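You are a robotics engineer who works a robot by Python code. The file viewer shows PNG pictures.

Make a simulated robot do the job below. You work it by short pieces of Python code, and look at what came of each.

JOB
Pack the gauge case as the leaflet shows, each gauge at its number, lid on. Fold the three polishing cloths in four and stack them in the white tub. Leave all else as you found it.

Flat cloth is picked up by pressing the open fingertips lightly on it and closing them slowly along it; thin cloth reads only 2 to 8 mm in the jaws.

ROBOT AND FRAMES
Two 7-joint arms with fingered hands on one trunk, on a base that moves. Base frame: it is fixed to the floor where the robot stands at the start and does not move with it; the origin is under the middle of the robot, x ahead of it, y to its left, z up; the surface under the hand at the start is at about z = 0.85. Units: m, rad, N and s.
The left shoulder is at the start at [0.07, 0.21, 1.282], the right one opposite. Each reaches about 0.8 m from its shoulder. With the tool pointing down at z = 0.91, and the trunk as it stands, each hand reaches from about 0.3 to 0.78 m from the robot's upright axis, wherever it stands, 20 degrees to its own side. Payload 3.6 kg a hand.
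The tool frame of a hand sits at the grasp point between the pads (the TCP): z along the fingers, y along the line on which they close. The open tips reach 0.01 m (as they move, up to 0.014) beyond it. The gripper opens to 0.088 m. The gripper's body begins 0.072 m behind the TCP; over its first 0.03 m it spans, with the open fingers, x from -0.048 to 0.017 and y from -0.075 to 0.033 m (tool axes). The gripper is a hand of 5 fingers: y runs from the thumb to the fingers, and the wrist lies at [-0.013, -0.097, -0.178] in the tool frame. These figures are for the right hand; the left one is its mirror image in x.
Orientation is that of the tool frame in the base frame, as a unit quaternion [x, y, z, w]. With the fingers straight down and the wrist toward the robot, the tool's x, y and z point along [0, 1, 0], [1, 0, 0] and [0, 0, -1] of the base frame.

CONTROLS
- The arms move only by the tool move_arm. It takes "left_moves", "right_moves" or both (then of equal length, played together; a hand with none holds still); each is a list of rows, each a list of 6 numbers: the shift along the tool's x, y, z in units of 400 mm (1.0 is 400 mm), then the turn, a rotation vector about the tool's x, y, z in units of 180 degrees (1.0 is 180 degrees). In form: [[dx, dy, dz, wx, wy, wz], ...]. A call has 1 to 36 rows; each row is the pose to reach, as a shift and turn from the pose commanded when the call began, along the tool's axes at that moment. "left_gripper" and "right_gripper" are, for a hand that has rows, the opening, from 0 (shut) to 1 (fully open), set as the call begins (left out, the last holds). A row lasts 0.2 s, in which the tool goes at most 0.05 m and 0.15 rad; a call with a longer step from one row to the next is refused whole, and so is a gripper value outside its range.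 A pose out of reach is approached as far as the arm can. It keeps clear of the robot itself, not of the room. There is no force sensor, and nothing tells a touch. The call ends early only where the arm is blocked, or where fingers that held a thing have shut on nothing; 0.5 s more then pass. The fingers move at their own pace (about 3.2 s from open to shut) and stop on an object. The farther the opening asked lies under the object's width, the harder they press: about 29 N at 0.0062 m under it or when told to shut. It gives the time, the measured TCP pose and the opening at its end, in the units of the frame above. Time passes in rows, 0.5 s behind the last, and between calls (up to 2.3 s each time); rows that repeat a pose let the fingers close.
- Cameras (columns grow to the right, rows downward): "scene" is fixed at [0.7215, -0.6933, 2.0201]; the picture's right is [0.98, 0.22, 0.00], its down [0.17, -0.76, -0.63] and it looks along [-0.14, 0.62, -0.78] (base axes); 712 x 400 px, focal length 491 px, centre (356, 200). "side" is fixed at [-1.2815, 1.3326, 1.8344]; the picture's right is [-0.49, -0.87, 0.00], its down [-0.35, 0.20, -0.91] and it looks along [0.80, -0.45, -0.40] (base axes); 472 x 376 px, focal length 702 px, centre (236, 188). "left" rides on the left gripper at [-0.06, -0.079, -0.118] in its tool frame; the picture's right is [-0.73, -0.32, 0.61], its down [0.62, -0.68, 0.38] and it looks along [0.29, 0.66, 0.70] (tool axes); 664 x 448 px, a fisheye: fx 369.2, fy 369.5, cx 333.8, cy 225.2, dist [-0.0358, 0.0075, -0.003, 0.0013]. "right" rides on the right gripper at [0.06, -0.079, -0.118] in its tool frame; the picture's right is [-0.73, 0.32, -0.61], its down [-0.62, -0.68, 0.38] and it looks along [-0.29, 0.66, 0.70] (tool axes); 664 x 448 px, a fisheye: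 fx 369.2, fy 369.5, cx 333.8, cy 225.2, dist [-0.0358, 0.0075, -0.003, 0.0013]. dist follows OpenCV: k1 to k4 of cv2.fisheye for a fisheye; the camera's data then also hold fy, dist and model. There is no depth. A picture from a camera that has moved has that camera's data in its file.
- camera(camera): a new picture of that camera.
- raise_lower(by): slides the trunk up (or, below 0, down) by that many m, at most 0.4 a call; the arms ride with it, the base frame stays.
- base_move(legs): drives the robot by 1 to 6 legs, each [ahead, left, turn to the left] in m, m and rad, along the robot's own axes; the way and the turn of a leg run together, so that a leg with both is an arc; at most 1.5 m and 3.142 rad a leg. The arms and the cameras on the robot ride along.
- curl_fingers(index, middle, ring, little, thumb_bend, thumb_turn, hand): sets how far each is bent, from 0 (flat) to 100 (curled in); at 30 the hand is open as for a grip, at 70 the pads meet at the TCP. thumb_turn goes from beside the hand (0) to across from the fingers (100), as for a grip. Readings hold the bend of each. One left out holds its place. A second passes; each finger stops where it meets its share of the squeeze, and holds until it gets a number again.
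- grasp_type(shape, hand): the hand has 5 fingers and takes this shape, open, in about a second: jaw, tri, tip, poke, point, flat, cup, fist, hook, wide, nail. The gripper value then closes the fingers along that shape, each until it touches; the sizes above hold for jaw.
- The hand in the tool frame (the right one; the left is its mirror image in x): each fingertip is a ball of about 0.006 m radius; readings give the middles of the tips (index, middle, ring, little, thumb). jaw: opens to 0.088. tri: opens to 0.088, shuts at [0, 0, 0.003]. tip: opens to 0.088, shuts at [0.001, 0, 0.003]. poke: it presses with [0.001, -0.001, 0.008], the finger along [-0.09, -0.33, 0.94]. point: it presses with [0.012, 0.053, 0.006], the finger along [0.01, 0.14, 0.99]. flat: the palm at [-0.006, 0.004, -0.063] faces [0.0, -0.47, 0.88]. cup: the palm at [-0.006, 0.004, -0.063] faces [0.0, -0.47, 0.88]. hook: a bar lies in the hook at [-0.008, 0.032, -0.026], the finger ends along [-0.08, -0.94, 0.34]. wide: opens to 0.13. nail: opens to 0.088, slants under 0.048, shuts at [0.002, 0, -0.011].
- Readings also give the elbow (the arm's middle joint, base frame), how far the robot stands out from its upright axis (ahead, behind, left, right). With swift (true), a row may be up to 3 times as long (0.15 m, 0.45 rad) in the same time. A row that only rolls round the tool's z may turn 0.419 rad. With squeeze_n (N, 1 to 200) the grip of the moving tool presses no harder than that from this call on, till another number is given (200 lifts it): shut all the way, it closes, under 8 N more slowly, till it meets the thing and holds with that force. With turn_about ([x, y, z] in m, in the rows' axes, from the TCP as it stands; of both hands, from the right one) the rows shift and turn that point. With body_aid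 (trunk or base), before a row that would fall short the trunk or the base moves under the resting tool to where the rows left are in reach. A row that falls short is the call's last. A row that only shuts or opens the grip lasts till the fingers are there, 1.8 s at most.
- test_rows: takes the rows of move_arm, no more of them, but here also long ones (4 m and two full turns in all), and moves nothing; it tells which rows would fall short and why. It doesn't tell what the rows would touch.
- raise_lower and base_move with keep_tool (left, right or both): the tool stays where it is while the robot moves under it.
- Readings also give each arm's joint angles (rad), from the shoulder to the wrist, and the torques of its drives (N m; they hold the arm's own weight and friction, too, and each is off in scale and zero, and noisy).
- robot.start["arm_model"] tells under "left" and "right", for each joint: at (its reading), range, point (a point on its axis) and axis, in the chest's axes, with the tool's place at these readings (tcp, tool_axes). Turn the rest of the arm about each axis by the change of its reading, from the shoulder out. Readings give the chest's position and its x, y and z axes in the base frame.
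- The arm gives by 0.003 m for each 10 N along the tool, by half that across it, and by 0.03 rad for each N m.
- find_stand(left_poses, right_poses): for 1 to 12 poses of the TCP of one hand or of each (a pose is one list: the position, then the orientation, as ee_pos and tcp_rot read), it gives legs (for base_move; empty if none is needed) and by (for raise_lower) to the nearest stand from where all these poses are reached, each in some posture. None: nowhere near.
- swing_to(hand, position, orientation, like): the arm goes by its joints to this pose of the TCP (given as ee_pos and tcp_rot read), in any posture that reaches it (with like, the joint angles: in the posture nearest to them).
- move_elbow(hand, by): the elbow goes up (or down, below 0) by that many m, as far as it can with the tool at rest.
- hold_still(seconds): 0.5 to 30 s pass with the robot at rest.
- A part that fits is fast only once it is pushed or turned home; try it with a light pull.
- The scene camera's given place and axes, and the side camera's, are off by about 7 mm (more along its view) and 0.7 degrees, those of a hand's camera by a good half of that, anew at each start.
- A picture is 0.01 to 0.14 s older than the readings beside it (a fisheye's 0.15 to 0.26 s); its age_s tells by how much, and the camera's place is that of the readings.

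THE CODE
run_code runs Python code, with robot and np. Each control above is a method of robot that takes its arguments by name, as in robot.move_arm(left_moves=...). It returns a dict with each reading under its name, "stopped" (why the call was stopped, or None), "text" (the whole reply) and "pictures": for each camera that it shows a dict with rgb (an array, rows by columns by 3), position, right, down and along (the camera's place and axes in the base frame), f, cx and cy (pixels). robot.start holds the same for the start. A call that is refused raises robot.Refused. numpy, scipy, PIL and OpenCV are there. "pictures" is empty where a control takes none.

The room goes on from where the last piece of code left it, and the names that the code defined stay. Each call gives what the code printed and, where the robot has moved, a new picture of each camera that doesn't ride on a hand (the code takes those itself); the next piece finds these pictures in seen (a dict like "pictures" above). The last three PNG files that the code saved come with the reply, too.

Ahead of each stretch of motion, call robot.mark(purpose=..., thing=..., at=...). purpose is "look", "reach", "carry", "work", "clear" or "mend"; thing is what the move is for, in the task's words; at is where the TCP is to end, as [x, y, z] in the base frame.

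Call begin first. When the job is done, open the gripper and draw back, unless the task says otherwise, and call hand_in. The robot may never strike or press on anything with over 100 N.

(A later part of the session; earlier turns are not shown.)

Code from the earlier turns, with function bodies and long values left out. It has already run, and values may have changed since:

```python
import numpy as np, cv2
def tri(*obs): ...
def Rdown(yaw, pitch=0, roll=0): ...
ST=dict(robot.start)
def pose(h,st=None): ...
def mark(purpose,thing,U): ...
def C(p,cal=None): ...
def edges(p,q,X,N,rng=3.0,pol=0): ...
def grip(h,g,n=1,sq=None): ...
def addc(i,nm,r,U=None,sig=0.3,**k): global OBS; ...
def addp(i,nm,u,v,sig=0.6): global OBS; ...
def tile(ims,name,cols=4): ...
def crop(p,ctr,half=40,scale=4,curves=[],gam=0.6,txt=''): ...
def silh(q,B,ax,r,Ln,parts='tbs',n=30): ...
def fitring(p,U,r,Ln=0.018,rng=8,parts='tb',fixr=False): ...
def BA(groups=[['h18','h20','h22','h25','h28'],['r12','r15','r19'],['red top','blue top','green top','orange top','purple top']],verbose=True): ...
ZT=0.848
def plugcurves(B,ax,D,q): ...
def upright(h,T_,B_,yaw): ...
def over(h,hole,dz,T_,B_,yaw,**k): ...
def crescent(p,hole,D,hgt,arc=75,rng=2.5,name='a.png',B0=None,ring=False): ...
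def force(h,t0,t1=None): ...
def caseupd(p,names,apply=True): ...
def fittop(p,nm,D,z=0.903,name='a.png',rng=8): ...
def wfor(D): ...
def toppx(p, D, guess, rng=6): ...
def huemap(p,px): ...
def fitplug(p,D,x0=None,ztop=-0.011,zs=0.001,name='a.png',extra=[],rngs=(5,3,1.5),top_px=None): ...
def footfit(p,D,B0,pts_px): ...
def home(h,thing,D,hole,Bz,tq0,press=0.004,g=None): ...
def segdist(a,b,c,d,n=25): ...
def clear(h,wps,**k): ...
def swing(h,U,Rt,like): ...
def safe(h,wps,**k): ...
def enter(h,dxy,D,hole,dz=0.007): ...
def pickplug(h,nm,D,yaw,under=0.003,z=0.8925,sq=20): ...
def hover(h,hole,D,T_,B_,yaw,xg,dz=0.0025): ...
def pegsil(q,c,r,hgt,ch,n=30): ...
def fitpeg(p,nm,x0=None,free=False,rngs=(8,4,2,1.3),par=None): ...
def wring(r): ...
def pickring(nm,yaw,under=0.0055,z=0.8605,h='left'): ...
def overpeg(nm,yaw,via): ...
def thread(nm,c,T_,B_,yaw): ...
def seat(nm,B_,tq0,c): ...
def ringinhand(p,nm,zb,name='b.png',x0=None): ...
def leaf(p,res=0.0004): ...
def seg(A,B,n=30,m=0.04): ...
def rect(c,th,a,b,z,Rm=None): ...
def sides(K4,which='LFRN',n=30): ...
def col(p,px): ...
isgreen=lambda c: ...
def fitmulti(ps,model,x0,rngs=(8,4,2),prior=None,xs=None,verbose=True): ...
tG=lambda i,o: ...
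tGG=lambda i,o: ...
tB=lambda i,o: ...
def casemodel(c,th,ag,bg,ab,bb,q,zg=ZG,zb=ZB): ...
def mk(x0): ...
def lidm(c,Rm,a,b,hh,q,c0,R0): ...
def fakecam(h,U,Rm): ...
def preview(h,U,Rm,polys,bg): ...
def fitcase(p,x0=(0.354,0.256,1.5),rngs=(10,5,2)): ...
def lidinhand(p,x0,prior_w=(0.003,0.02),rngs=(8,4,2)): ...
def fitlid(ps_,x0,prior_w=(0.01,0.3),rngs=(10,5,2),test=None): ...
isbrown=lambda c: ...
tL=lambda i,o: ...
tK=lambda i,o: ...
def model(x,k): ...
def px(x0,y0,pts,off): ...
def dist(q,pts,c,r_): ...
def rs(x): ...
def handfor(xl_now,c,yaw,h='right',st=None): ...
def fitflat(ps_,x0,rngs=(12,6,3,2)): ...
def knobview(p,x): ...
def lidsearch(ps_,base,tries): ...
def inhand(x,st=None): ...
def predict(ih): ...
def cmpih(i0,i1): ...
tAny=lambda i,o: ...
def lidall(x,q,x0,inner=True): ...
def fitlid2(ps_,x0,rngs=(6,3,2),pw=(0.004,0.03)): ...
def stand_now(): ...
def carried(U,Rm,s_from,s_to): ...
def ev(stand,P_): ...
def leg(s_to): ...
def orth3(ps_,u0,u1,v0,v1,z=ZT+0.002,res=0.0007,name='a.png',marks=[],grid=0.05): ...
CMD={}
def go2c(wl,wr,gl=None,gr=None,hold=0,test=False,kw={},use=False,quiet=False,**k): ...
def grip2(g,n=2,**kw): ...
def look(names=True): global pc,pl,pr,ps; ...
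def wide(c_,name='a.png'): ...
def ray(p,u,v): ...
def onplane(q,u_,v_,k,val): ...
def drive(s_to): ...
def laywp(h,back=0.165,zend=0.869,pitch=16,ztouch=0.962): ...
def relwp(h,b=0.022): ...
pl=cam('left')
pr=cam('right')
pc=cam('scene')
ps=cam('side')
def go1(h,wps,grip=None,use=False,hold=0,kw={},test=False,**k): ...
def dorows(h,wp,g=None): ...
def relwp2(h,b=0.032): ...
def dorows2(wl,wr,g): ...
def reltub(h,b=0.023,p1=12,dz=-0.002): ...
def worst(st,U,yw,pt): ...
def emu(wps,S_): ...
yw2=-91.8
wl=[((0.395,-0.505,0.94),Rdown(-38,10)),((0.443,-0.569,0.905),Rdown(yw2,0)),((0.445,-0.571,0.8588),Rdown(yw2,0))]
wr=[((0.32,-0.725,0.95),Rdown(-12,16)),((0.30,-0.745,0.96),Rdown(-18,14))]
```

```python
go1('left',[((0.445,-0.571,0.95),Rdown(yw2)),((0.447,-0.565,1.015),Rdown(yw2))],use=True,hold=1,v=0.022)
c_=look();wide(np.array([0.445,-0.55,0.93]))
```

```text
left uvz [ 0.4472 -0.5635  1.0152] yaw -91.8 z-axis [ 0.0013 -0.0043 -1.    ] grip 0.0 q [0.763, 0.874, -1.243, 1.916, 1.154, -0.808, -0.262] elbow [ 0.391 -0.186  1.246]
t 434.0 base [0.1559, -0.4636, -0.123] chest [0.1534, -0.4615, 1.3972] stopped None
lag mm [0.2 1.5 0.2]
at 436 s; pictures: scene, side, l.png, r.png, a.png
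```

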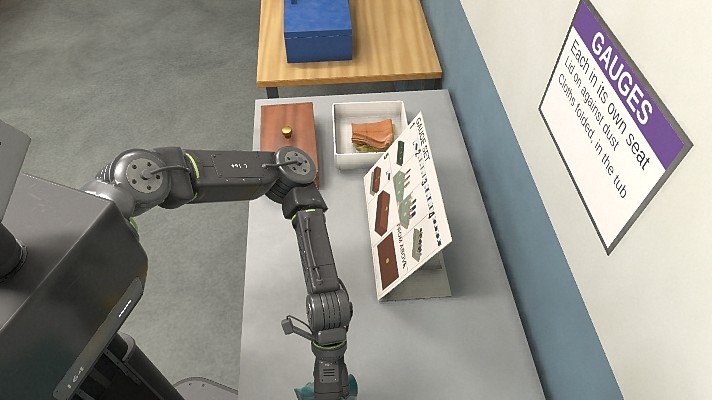

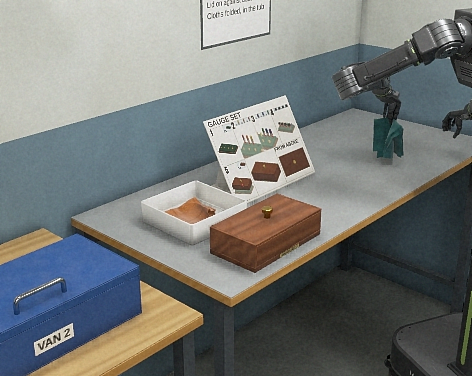

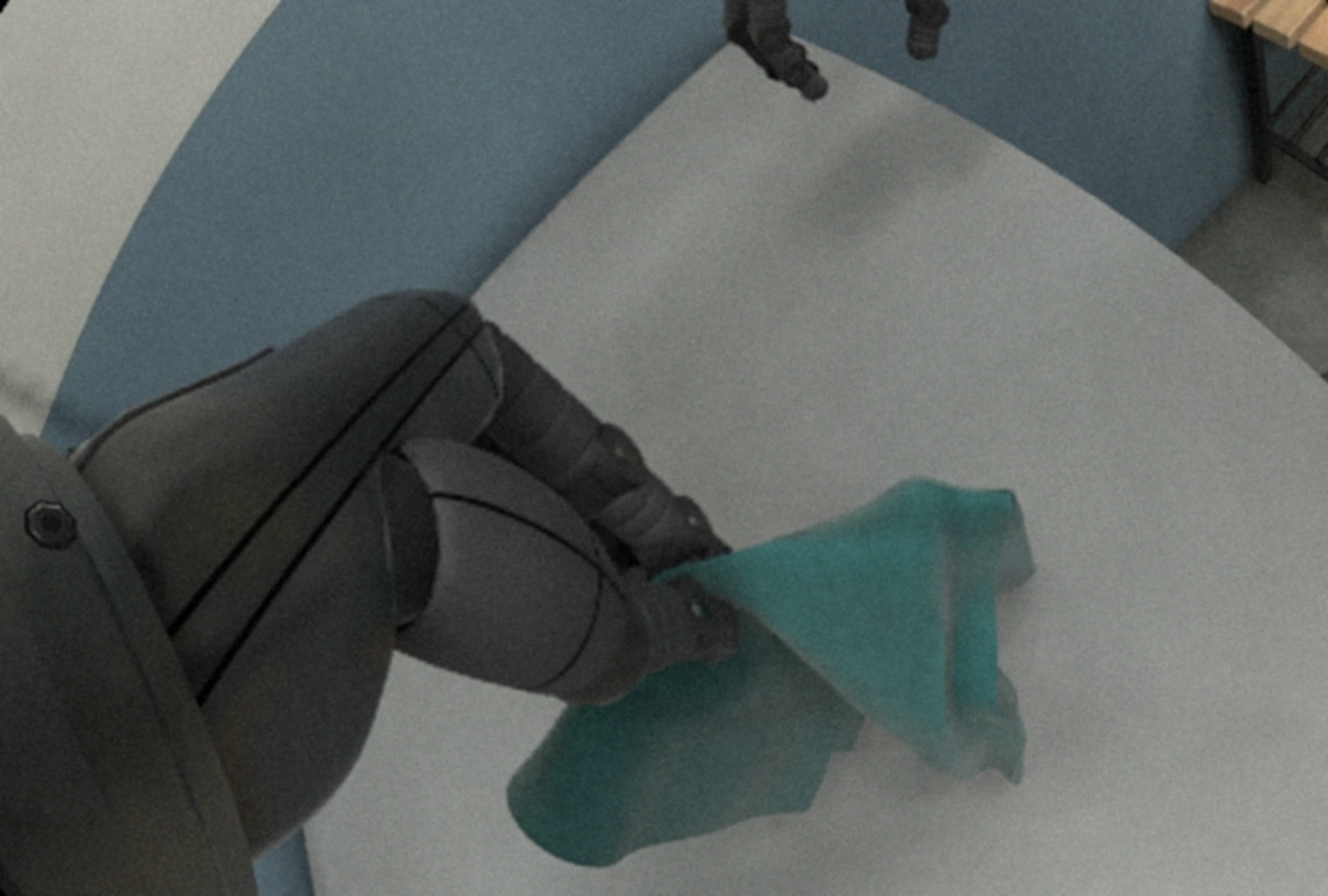

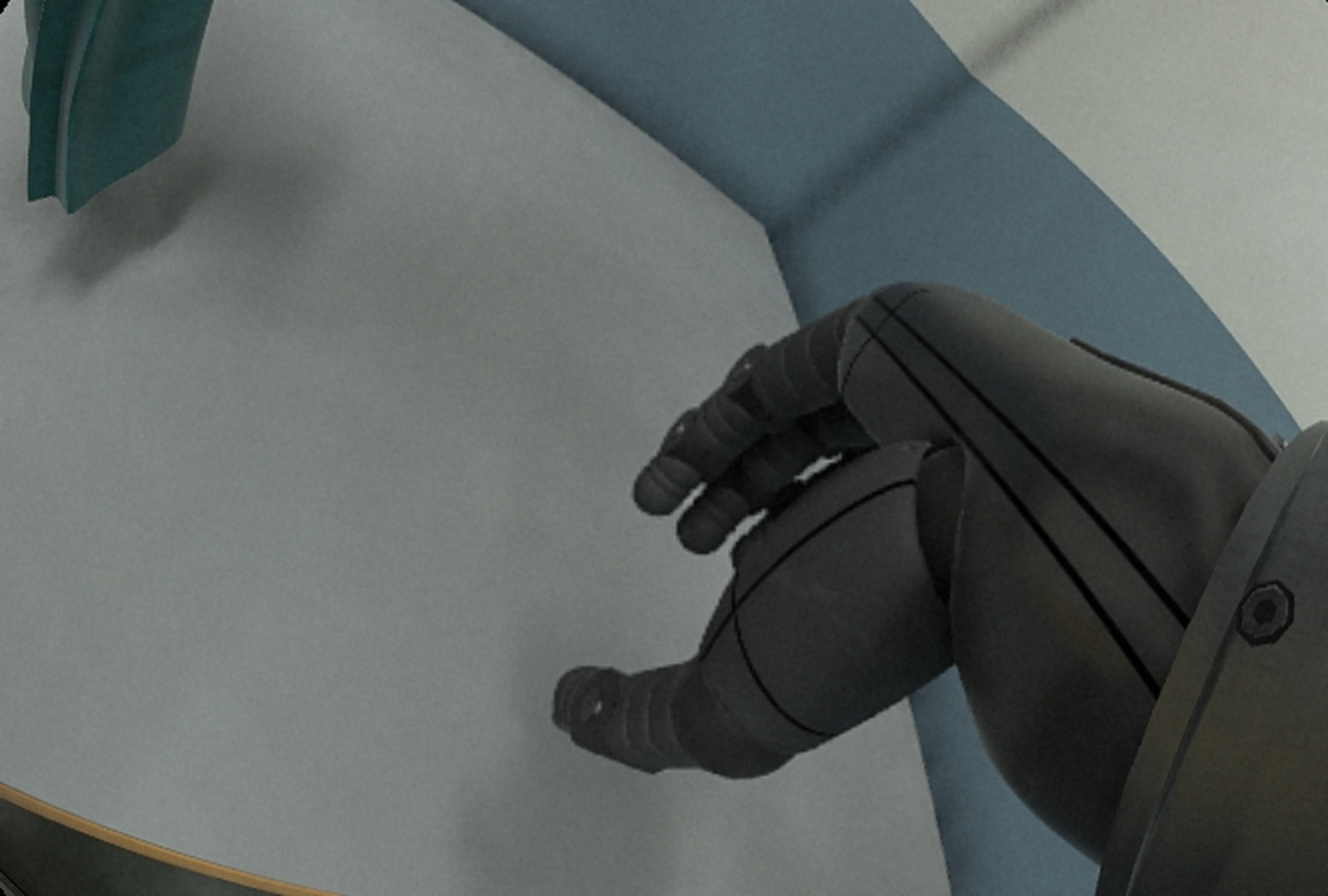

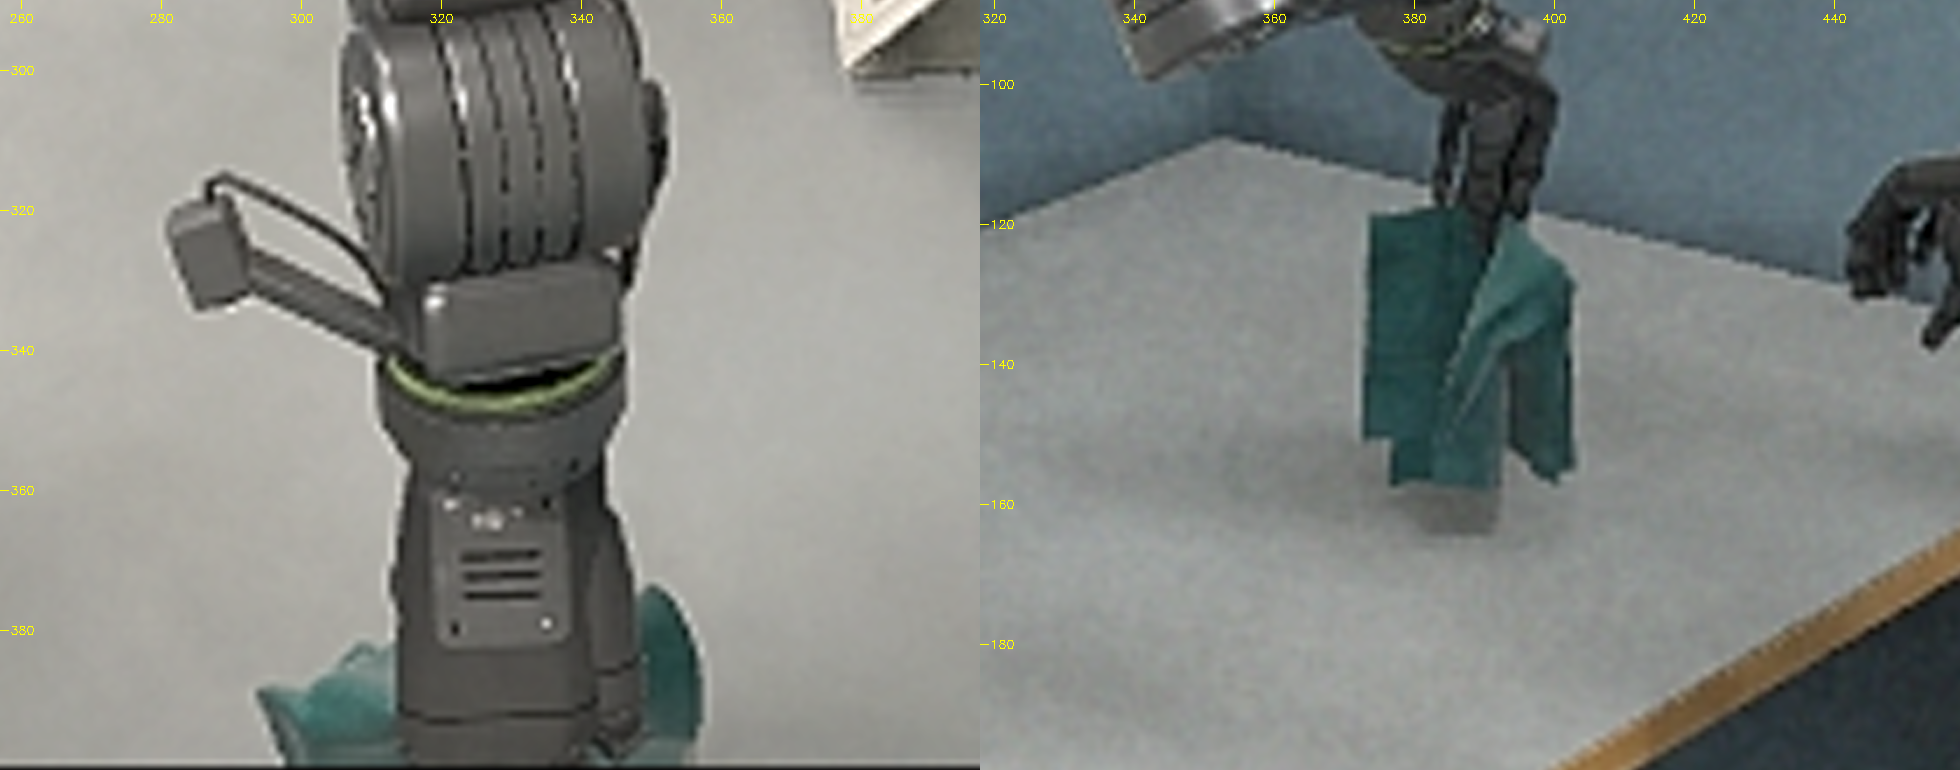

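```python
SE=np.array([0.11,-0.10,0.])
end=carried((0.475,0.293,1.075),Rdown(0,4),SE,stand_now());print(end[0])
W1=[((0.475,-0.50,1.045),Rdown(-70,2)),((0.505,-0.39,1.072),Rdown(-42,4)),end]
mark('carry','teal polishing cloth',(0.665,0.293,0.905))
go1('left',W1,use=True,rad=0.08,v=0.032,w=0.11)
drive(SE)
c_=look();wide(np.array([0.55,0.29,0.95]))
```

```text
[ 0.507  -0.2788  1.075 ]
left uvz [ 0.5071 -0.2782  1.0749] yaw -24.0 z-axis [ 0.0632 -0.0327 -0.9975] grip 0.0 q [0.368, 1.777, -1.107, 2.251, 0.225, -0.492, 1.464] elbow [ 0.282 -0.042  1.437]
t 440.3 base [0.1559, -0.4636, -0.123] chest [0.1526, -0.4604, 1.3971] stopped None
lag mm [ 0.1  0.5 -0.1]
left uvz [0.47   0.3071 1.0754] yaw 0.6 z-axis [ 0.0712 -0.0017 -0.9975] grip 0.0 q [0.368, 1.778, -1.107, 2.253, 0.223, -0.492, 1.466] elbow [0.167 0.43  1.437]
right uvz [ 0.4776 -0.2017  0.9599] yaw 6.8 z-axis [ 0.2452  0.0316 -0.969 ] grip 0.0381 q [-0.152, 0.623, -0.78, 2.142, -0.429, -1.009, 1.038] elbow [ 0.161 -0.459  1.136]
t 443.6 base [0.1287, -0.0525, 0.309] chest [0.1278, -0.0531, 1.3971] stopped None
[ 0.1077 -0.0878  0.7044]
at 445 s; pictures: scene, side, l.png, r.png, a.png
```

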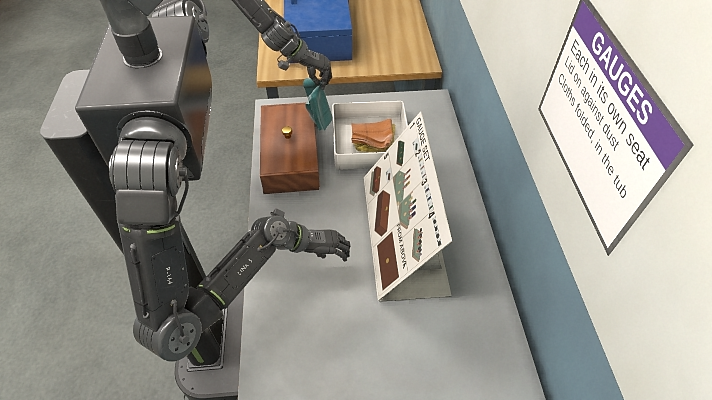

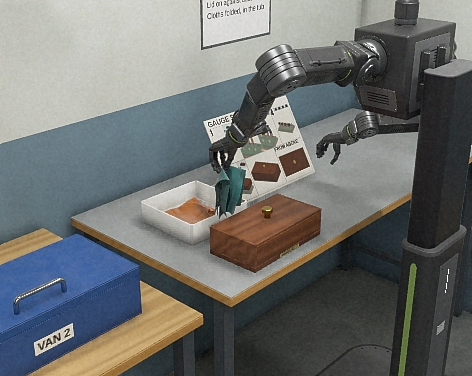

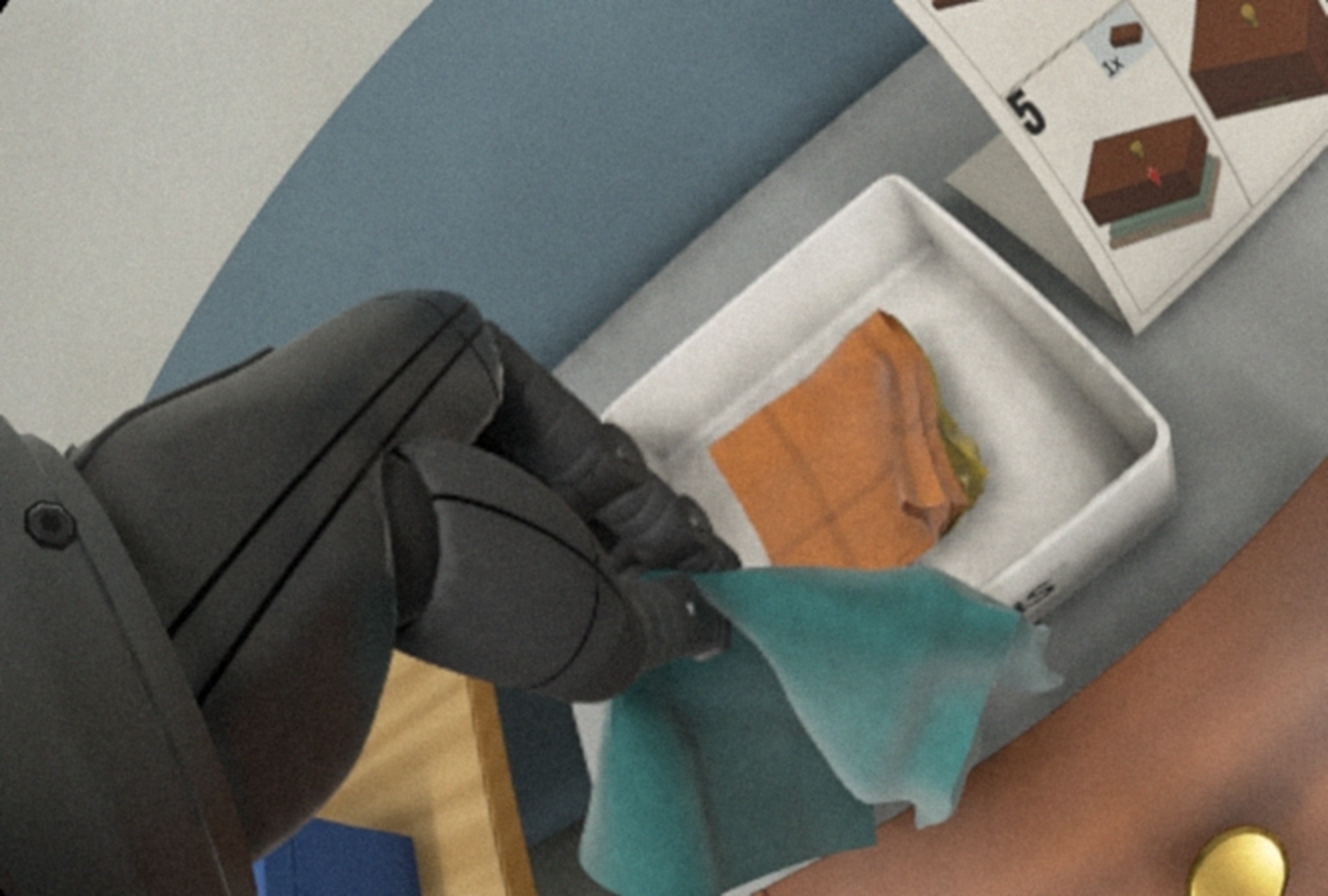

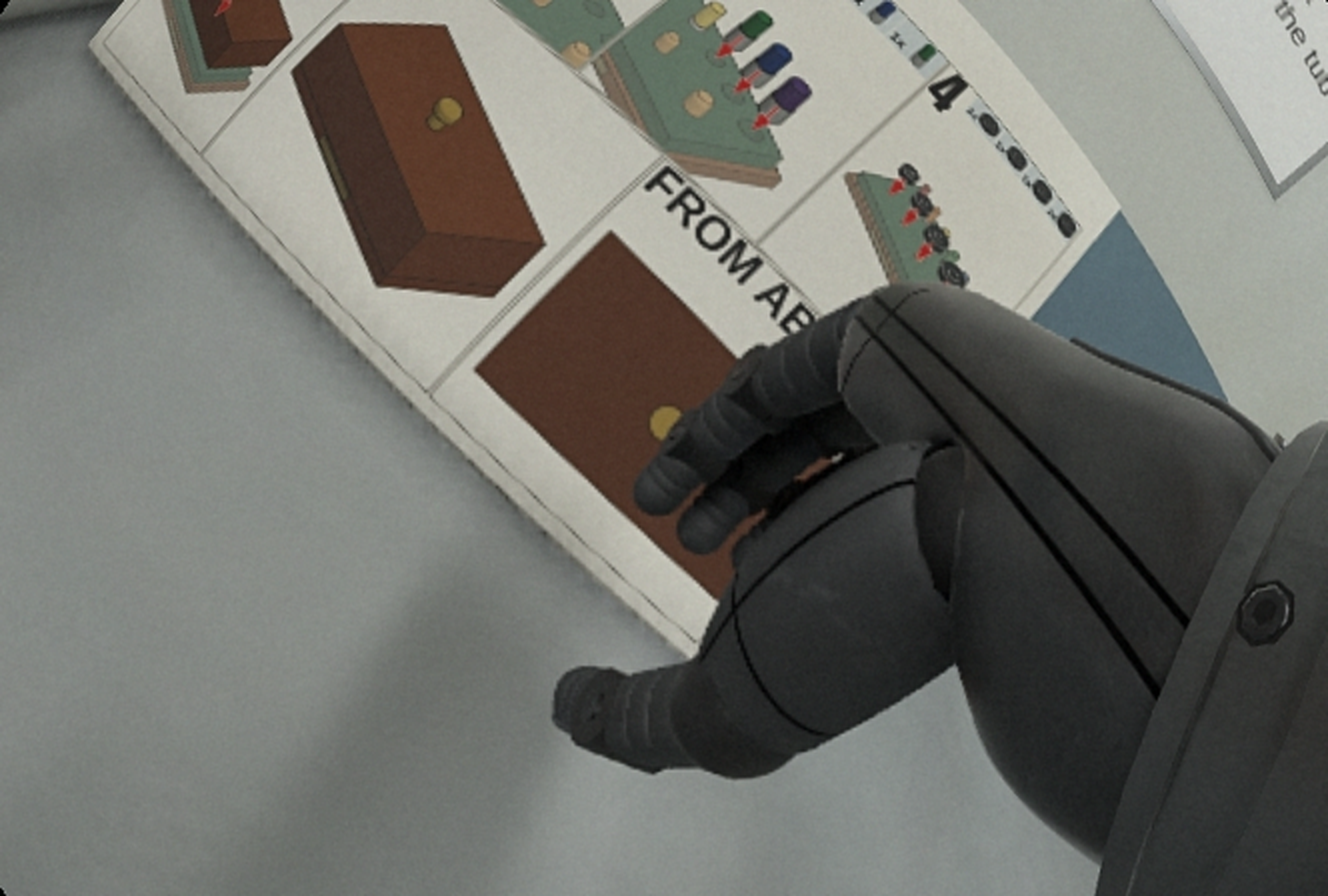

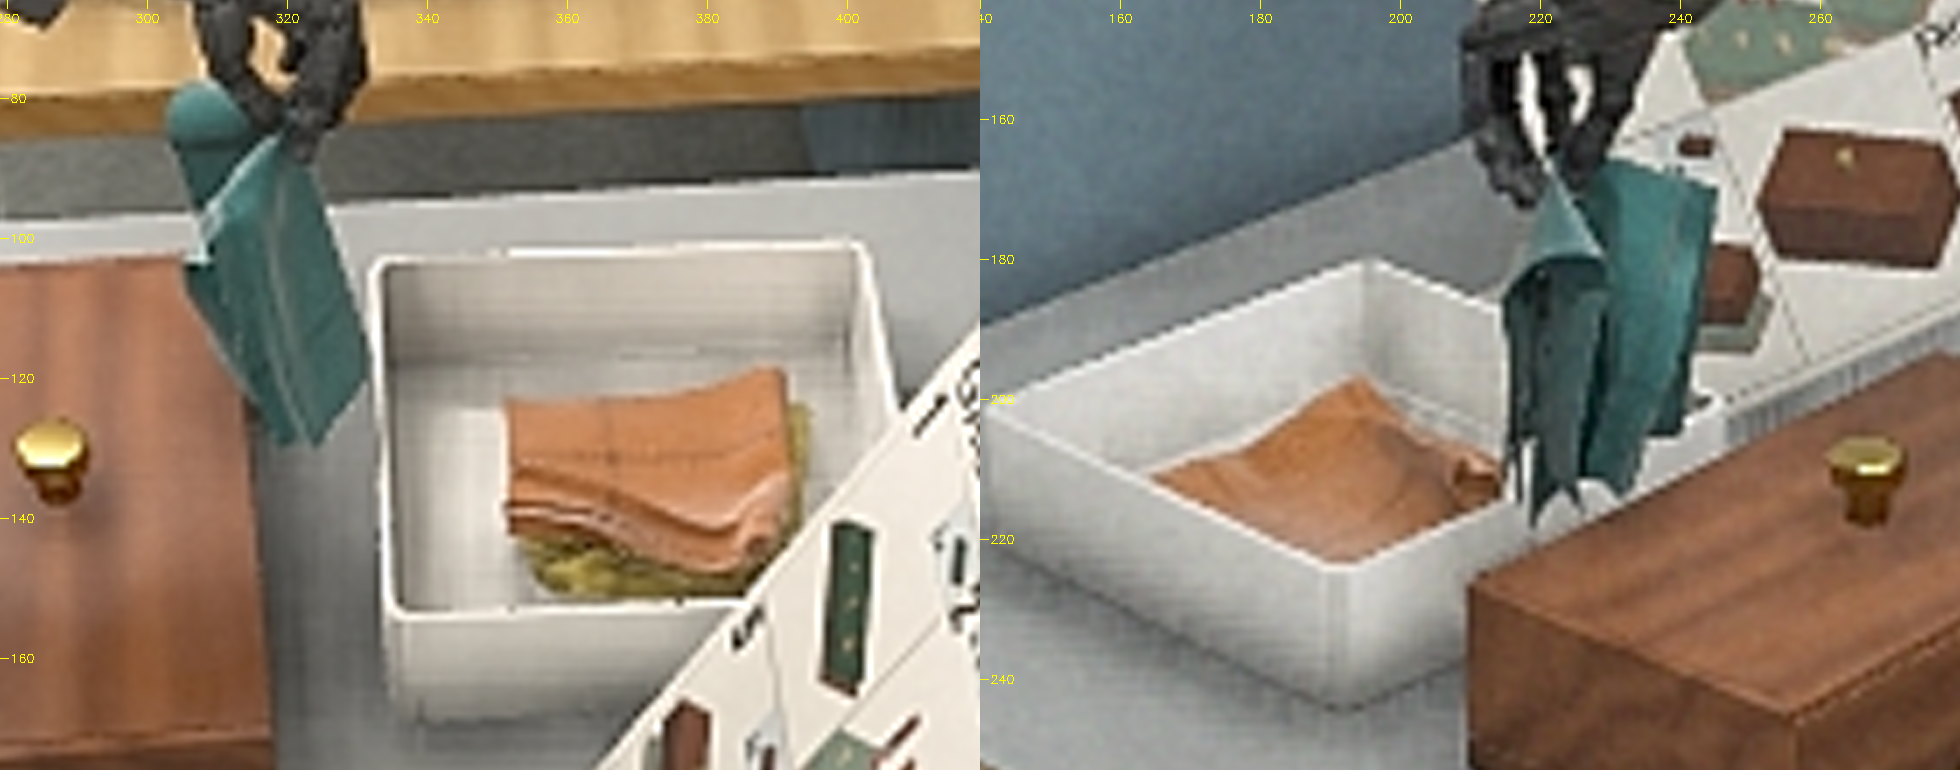

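```python
CMD['left']=pose('left')
W2=[((0.476,0.297,1.028),Rdown(0,-2)),((0.52,0.295,1.008),Rdown(0,-5)),((0.572,0.295,0.975),Rdown(0,-8))]
go1('left',W2,use=True,v=0.016,w=0.07,rad=0.02)
c_=look();wide(np.array([0.55,0.29,0.93]))
```

```text
left uvz [0.5718 0.2966 0.9741] yaw -0.1 z-axis [-0.1353  0.0018 -0.9908] grip 0.0 q [0.497, 1.189, -0.986, 1.689, 0.833, -0.747, 0.641] elbow [0.248 0.401 1.285]
t 447.6 base [0.1286, -0.0524, 0.309] chest [0.1278, -0.0507, 1.3971] stopped None
lag mm [-0.2  1.6 -0.9]
at 448 s; pictures: scene, side, l.png, r.png, a.png
```

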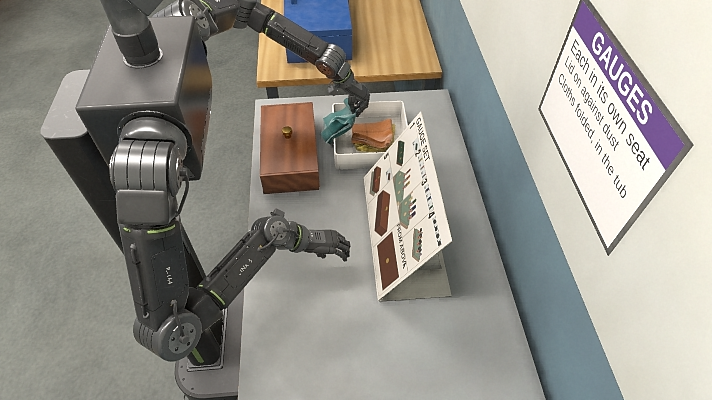

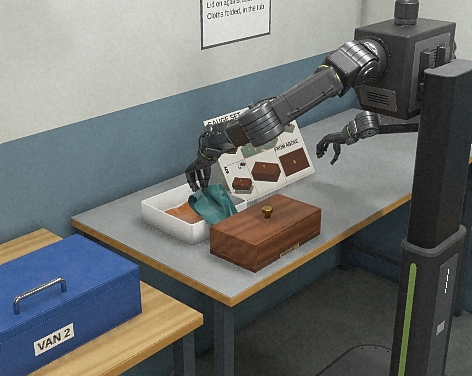

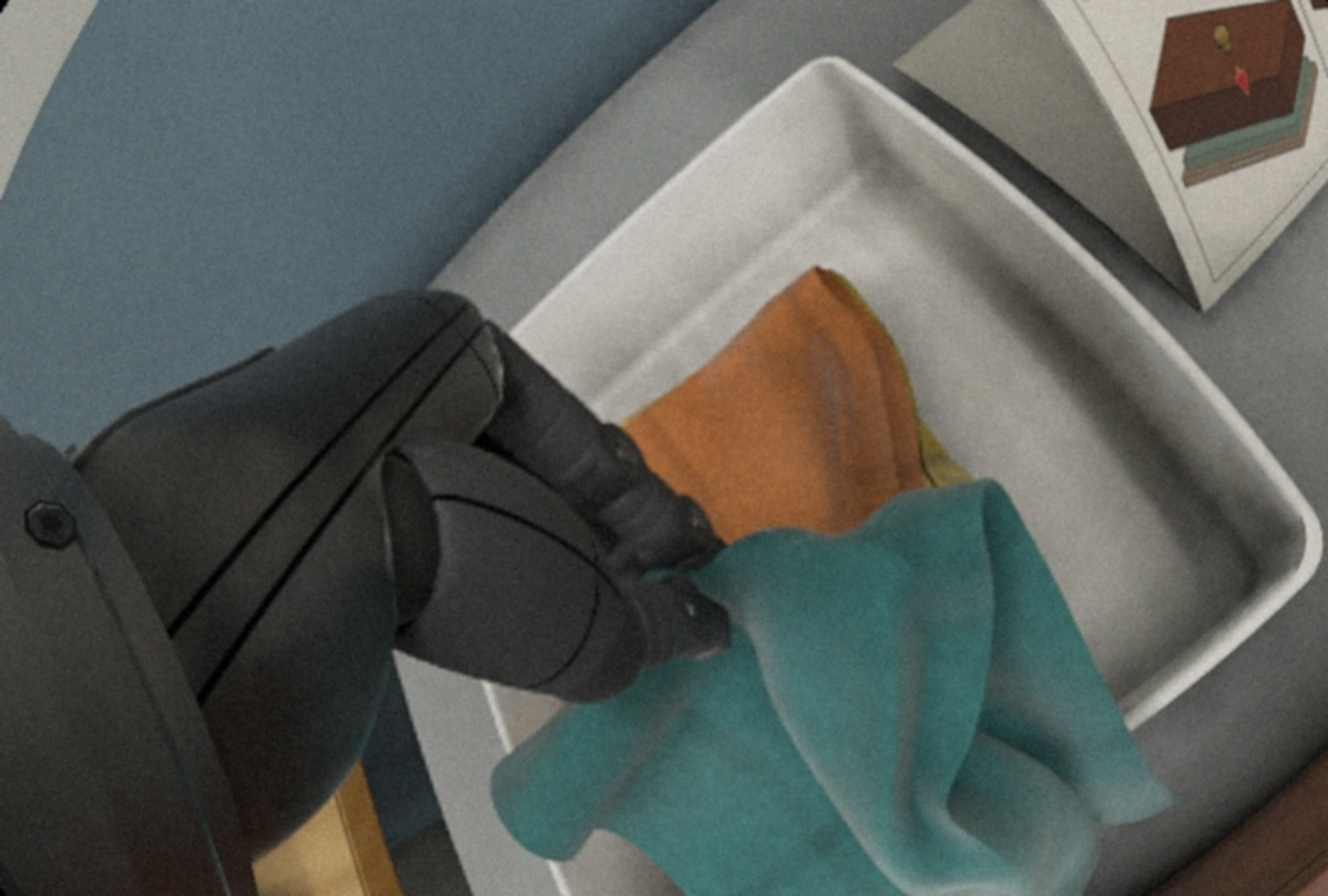

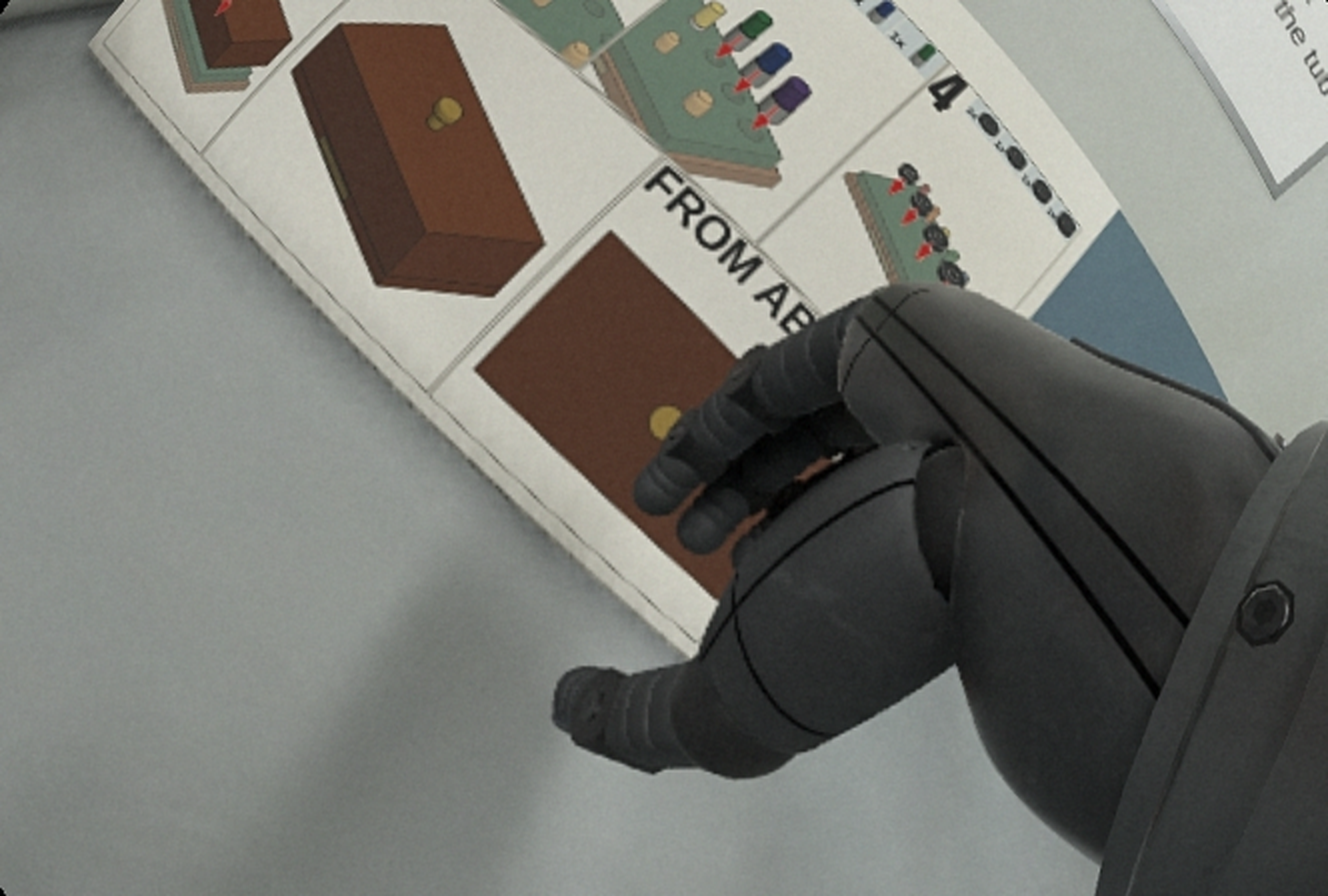

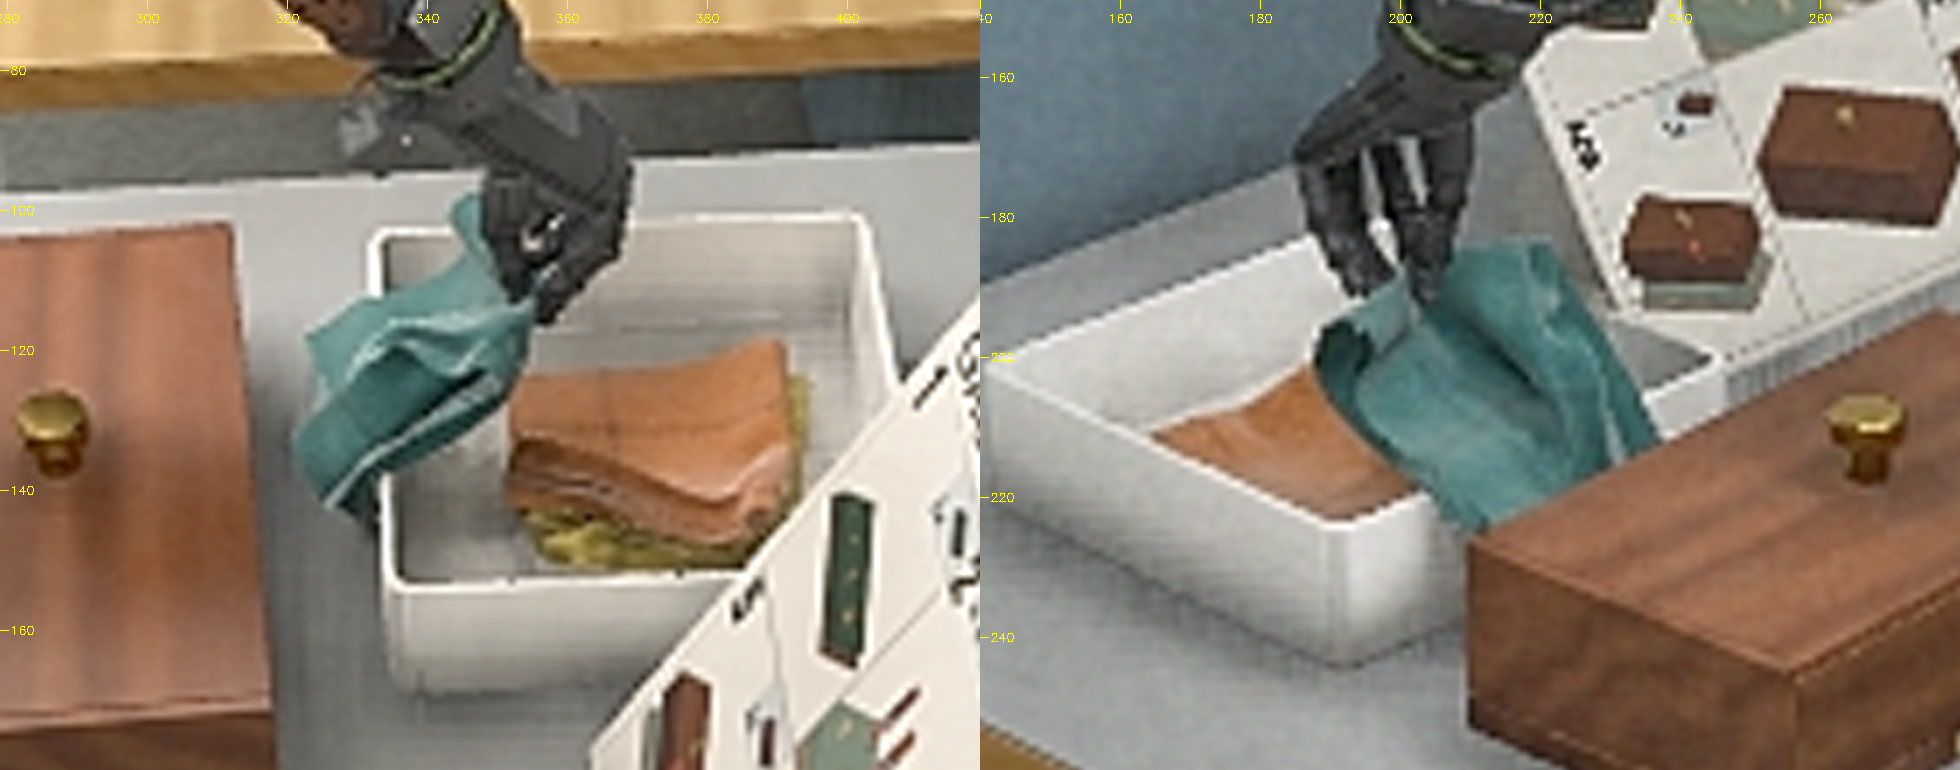

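```python
cs_,cd_,cl_=C(pc),C(ps),C(pl)
print('far right',tri((cl_,409,134),(cd_,194,196.8)),'far left',tri((cs_,389,118.5),(cd_,164.3,211.3)))
W3=[((0.636,0.295,0.945),Rdown(0,-8)),((0.669,0.295,0.905),Rdown(0,-8))]
go1('left',W3,use=True,v=0.016,w=0.07,rad=0.02,hold=1)
c_=look();wide(np.array([0.60,0.29,0.90]))
```

```text
far right (array([0.6765, 0.2342, 0.8962]), [0.0023, 0.0023]) far left (array([0.6868, 0.3577, 0.8867]), [0.0017, 0.0017])
left uvz [0.6689 0.2971 0.9049] yaw -0.2 z-axis [-0.14   -0.0016 -0.9901] grip 0.0 q [0.689, 0.768, -1.014, 1.007, 1.0, -0.661, 0.215] elbow [0.333 0.322 1.223]
t 450.4 base [0.1286, -0.0524, 0.309] chest [0.1282, -0.0508, 1.3971] stopped None
lag mm [-0.1  2.1 -0.1]
at 450 s; pictures: scene, side, l.png, r.png, a.png
```

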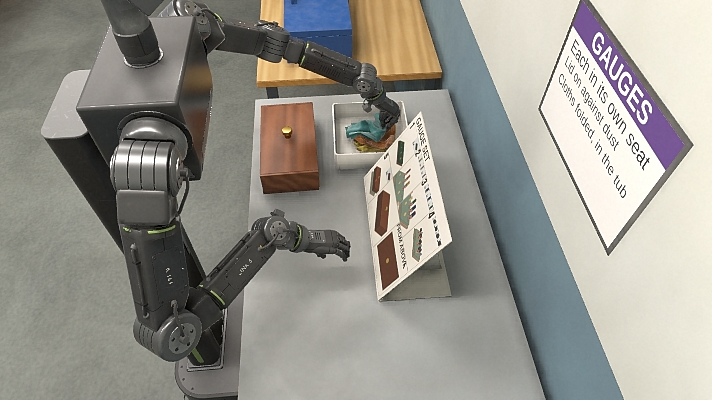

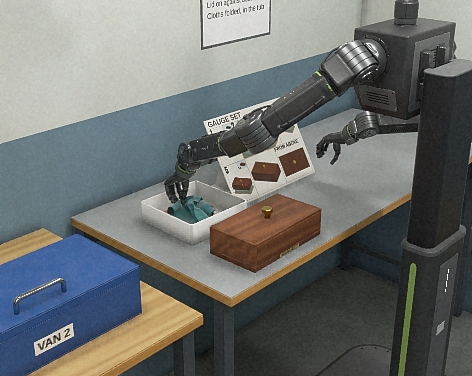

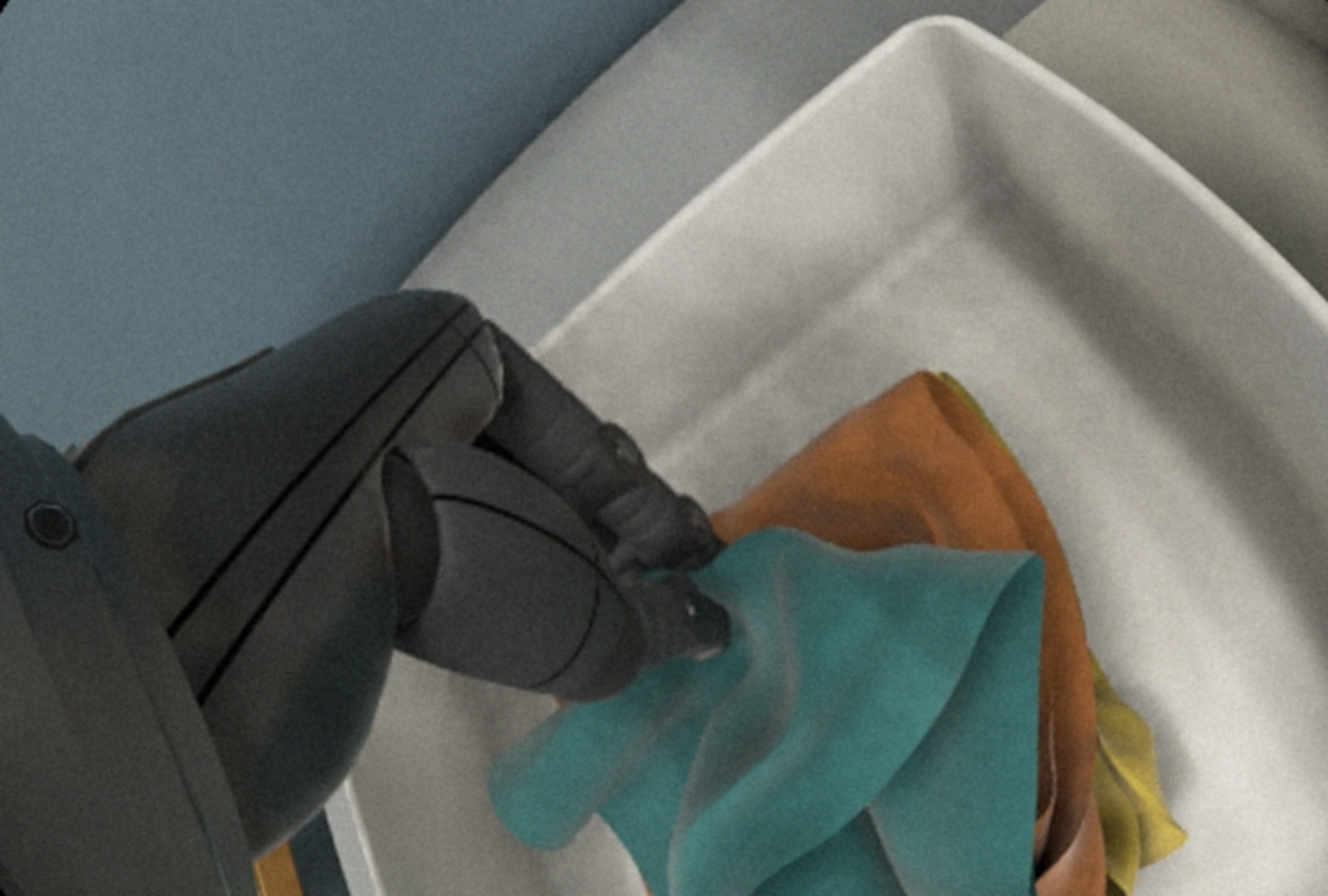

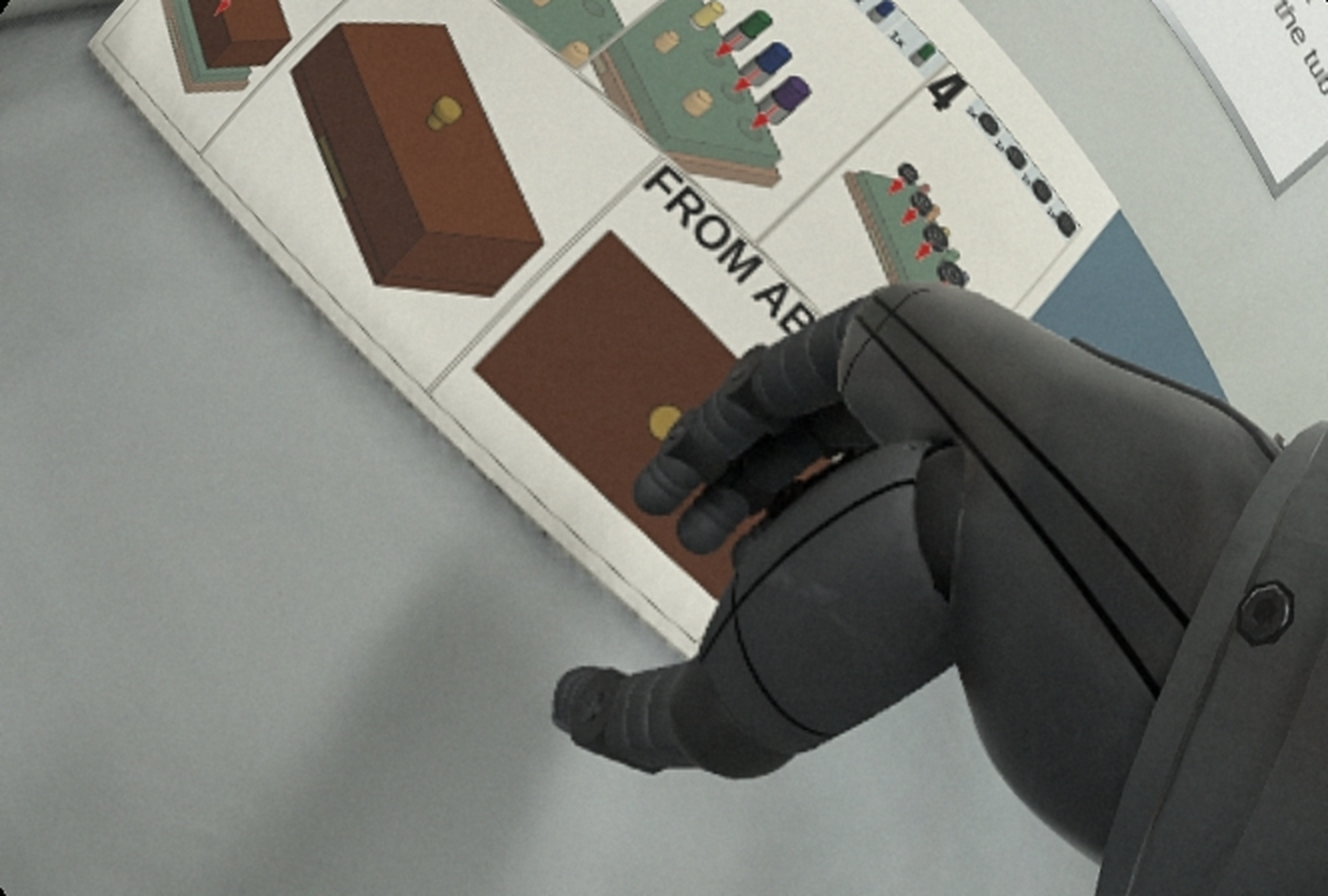

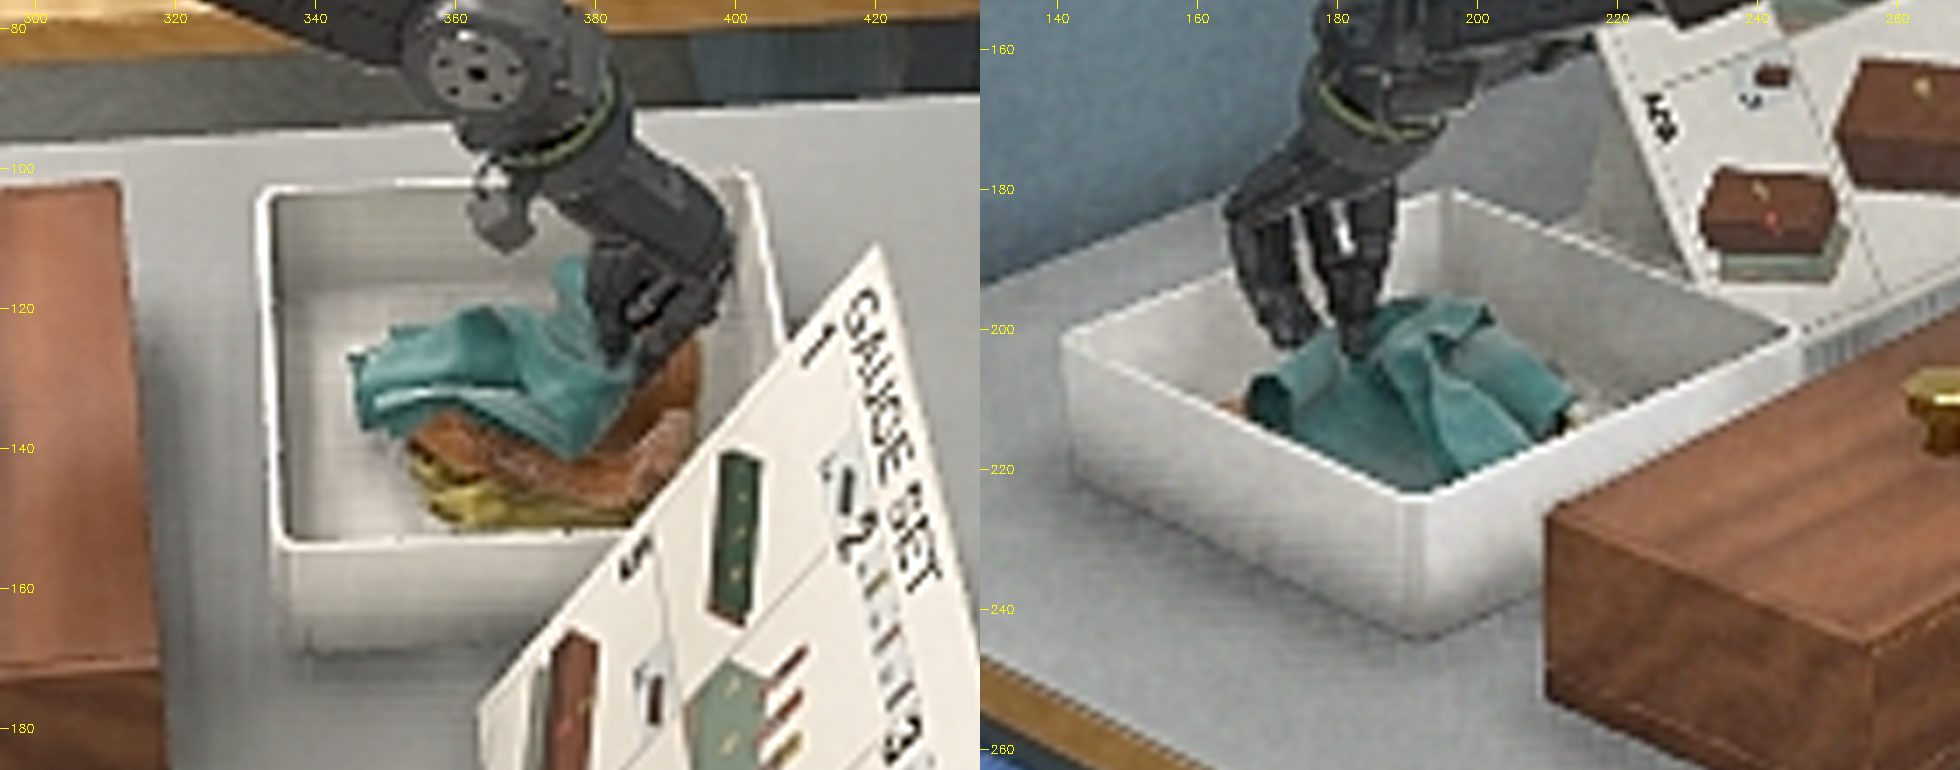

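```python
CMD['left']=(CMD['left'][0],CMD['left'][1])
wp=reltub('left',b=0.022,dz=-0.005)[:-2]
a0=wp[-1][0]
wp+=[(a0+[-0.018,0,0.022],Rdown(0,10)),(a0+[-0.045,0,0.04],Rdown(0,8)),(a0+[-0.075,0,0.052],Rdown(0,6)),(a0+[-0.10,0,0.056],Rdown(0,5)),(a0+[-0.11,0,0.056],Rdown(0,5))]
mark('clear','teal polishing cloth',wp[-1][0])
dorows('left',wp,0.027)
c_=look();wide(np.array([0.60,0.29,0.90]))
```

```text
left uvz [0.5771 0.2972 1.0164] yaw 0.2 z-axis [ 0.0891 -0.006  -0.996 ] grip 0.0279 q [0.218, 1.276, -0.705, 1.861, 0.567, -0.627, 0.857] elbow [0.213 0.413 1.297]
t 454.1 base [0.1286, -0.0524, 0.309] chest [0.1273, -0.0508, 1.3966] stopped None
at 454 s; pictures: scene, side, l.png, r.png, a.png
```

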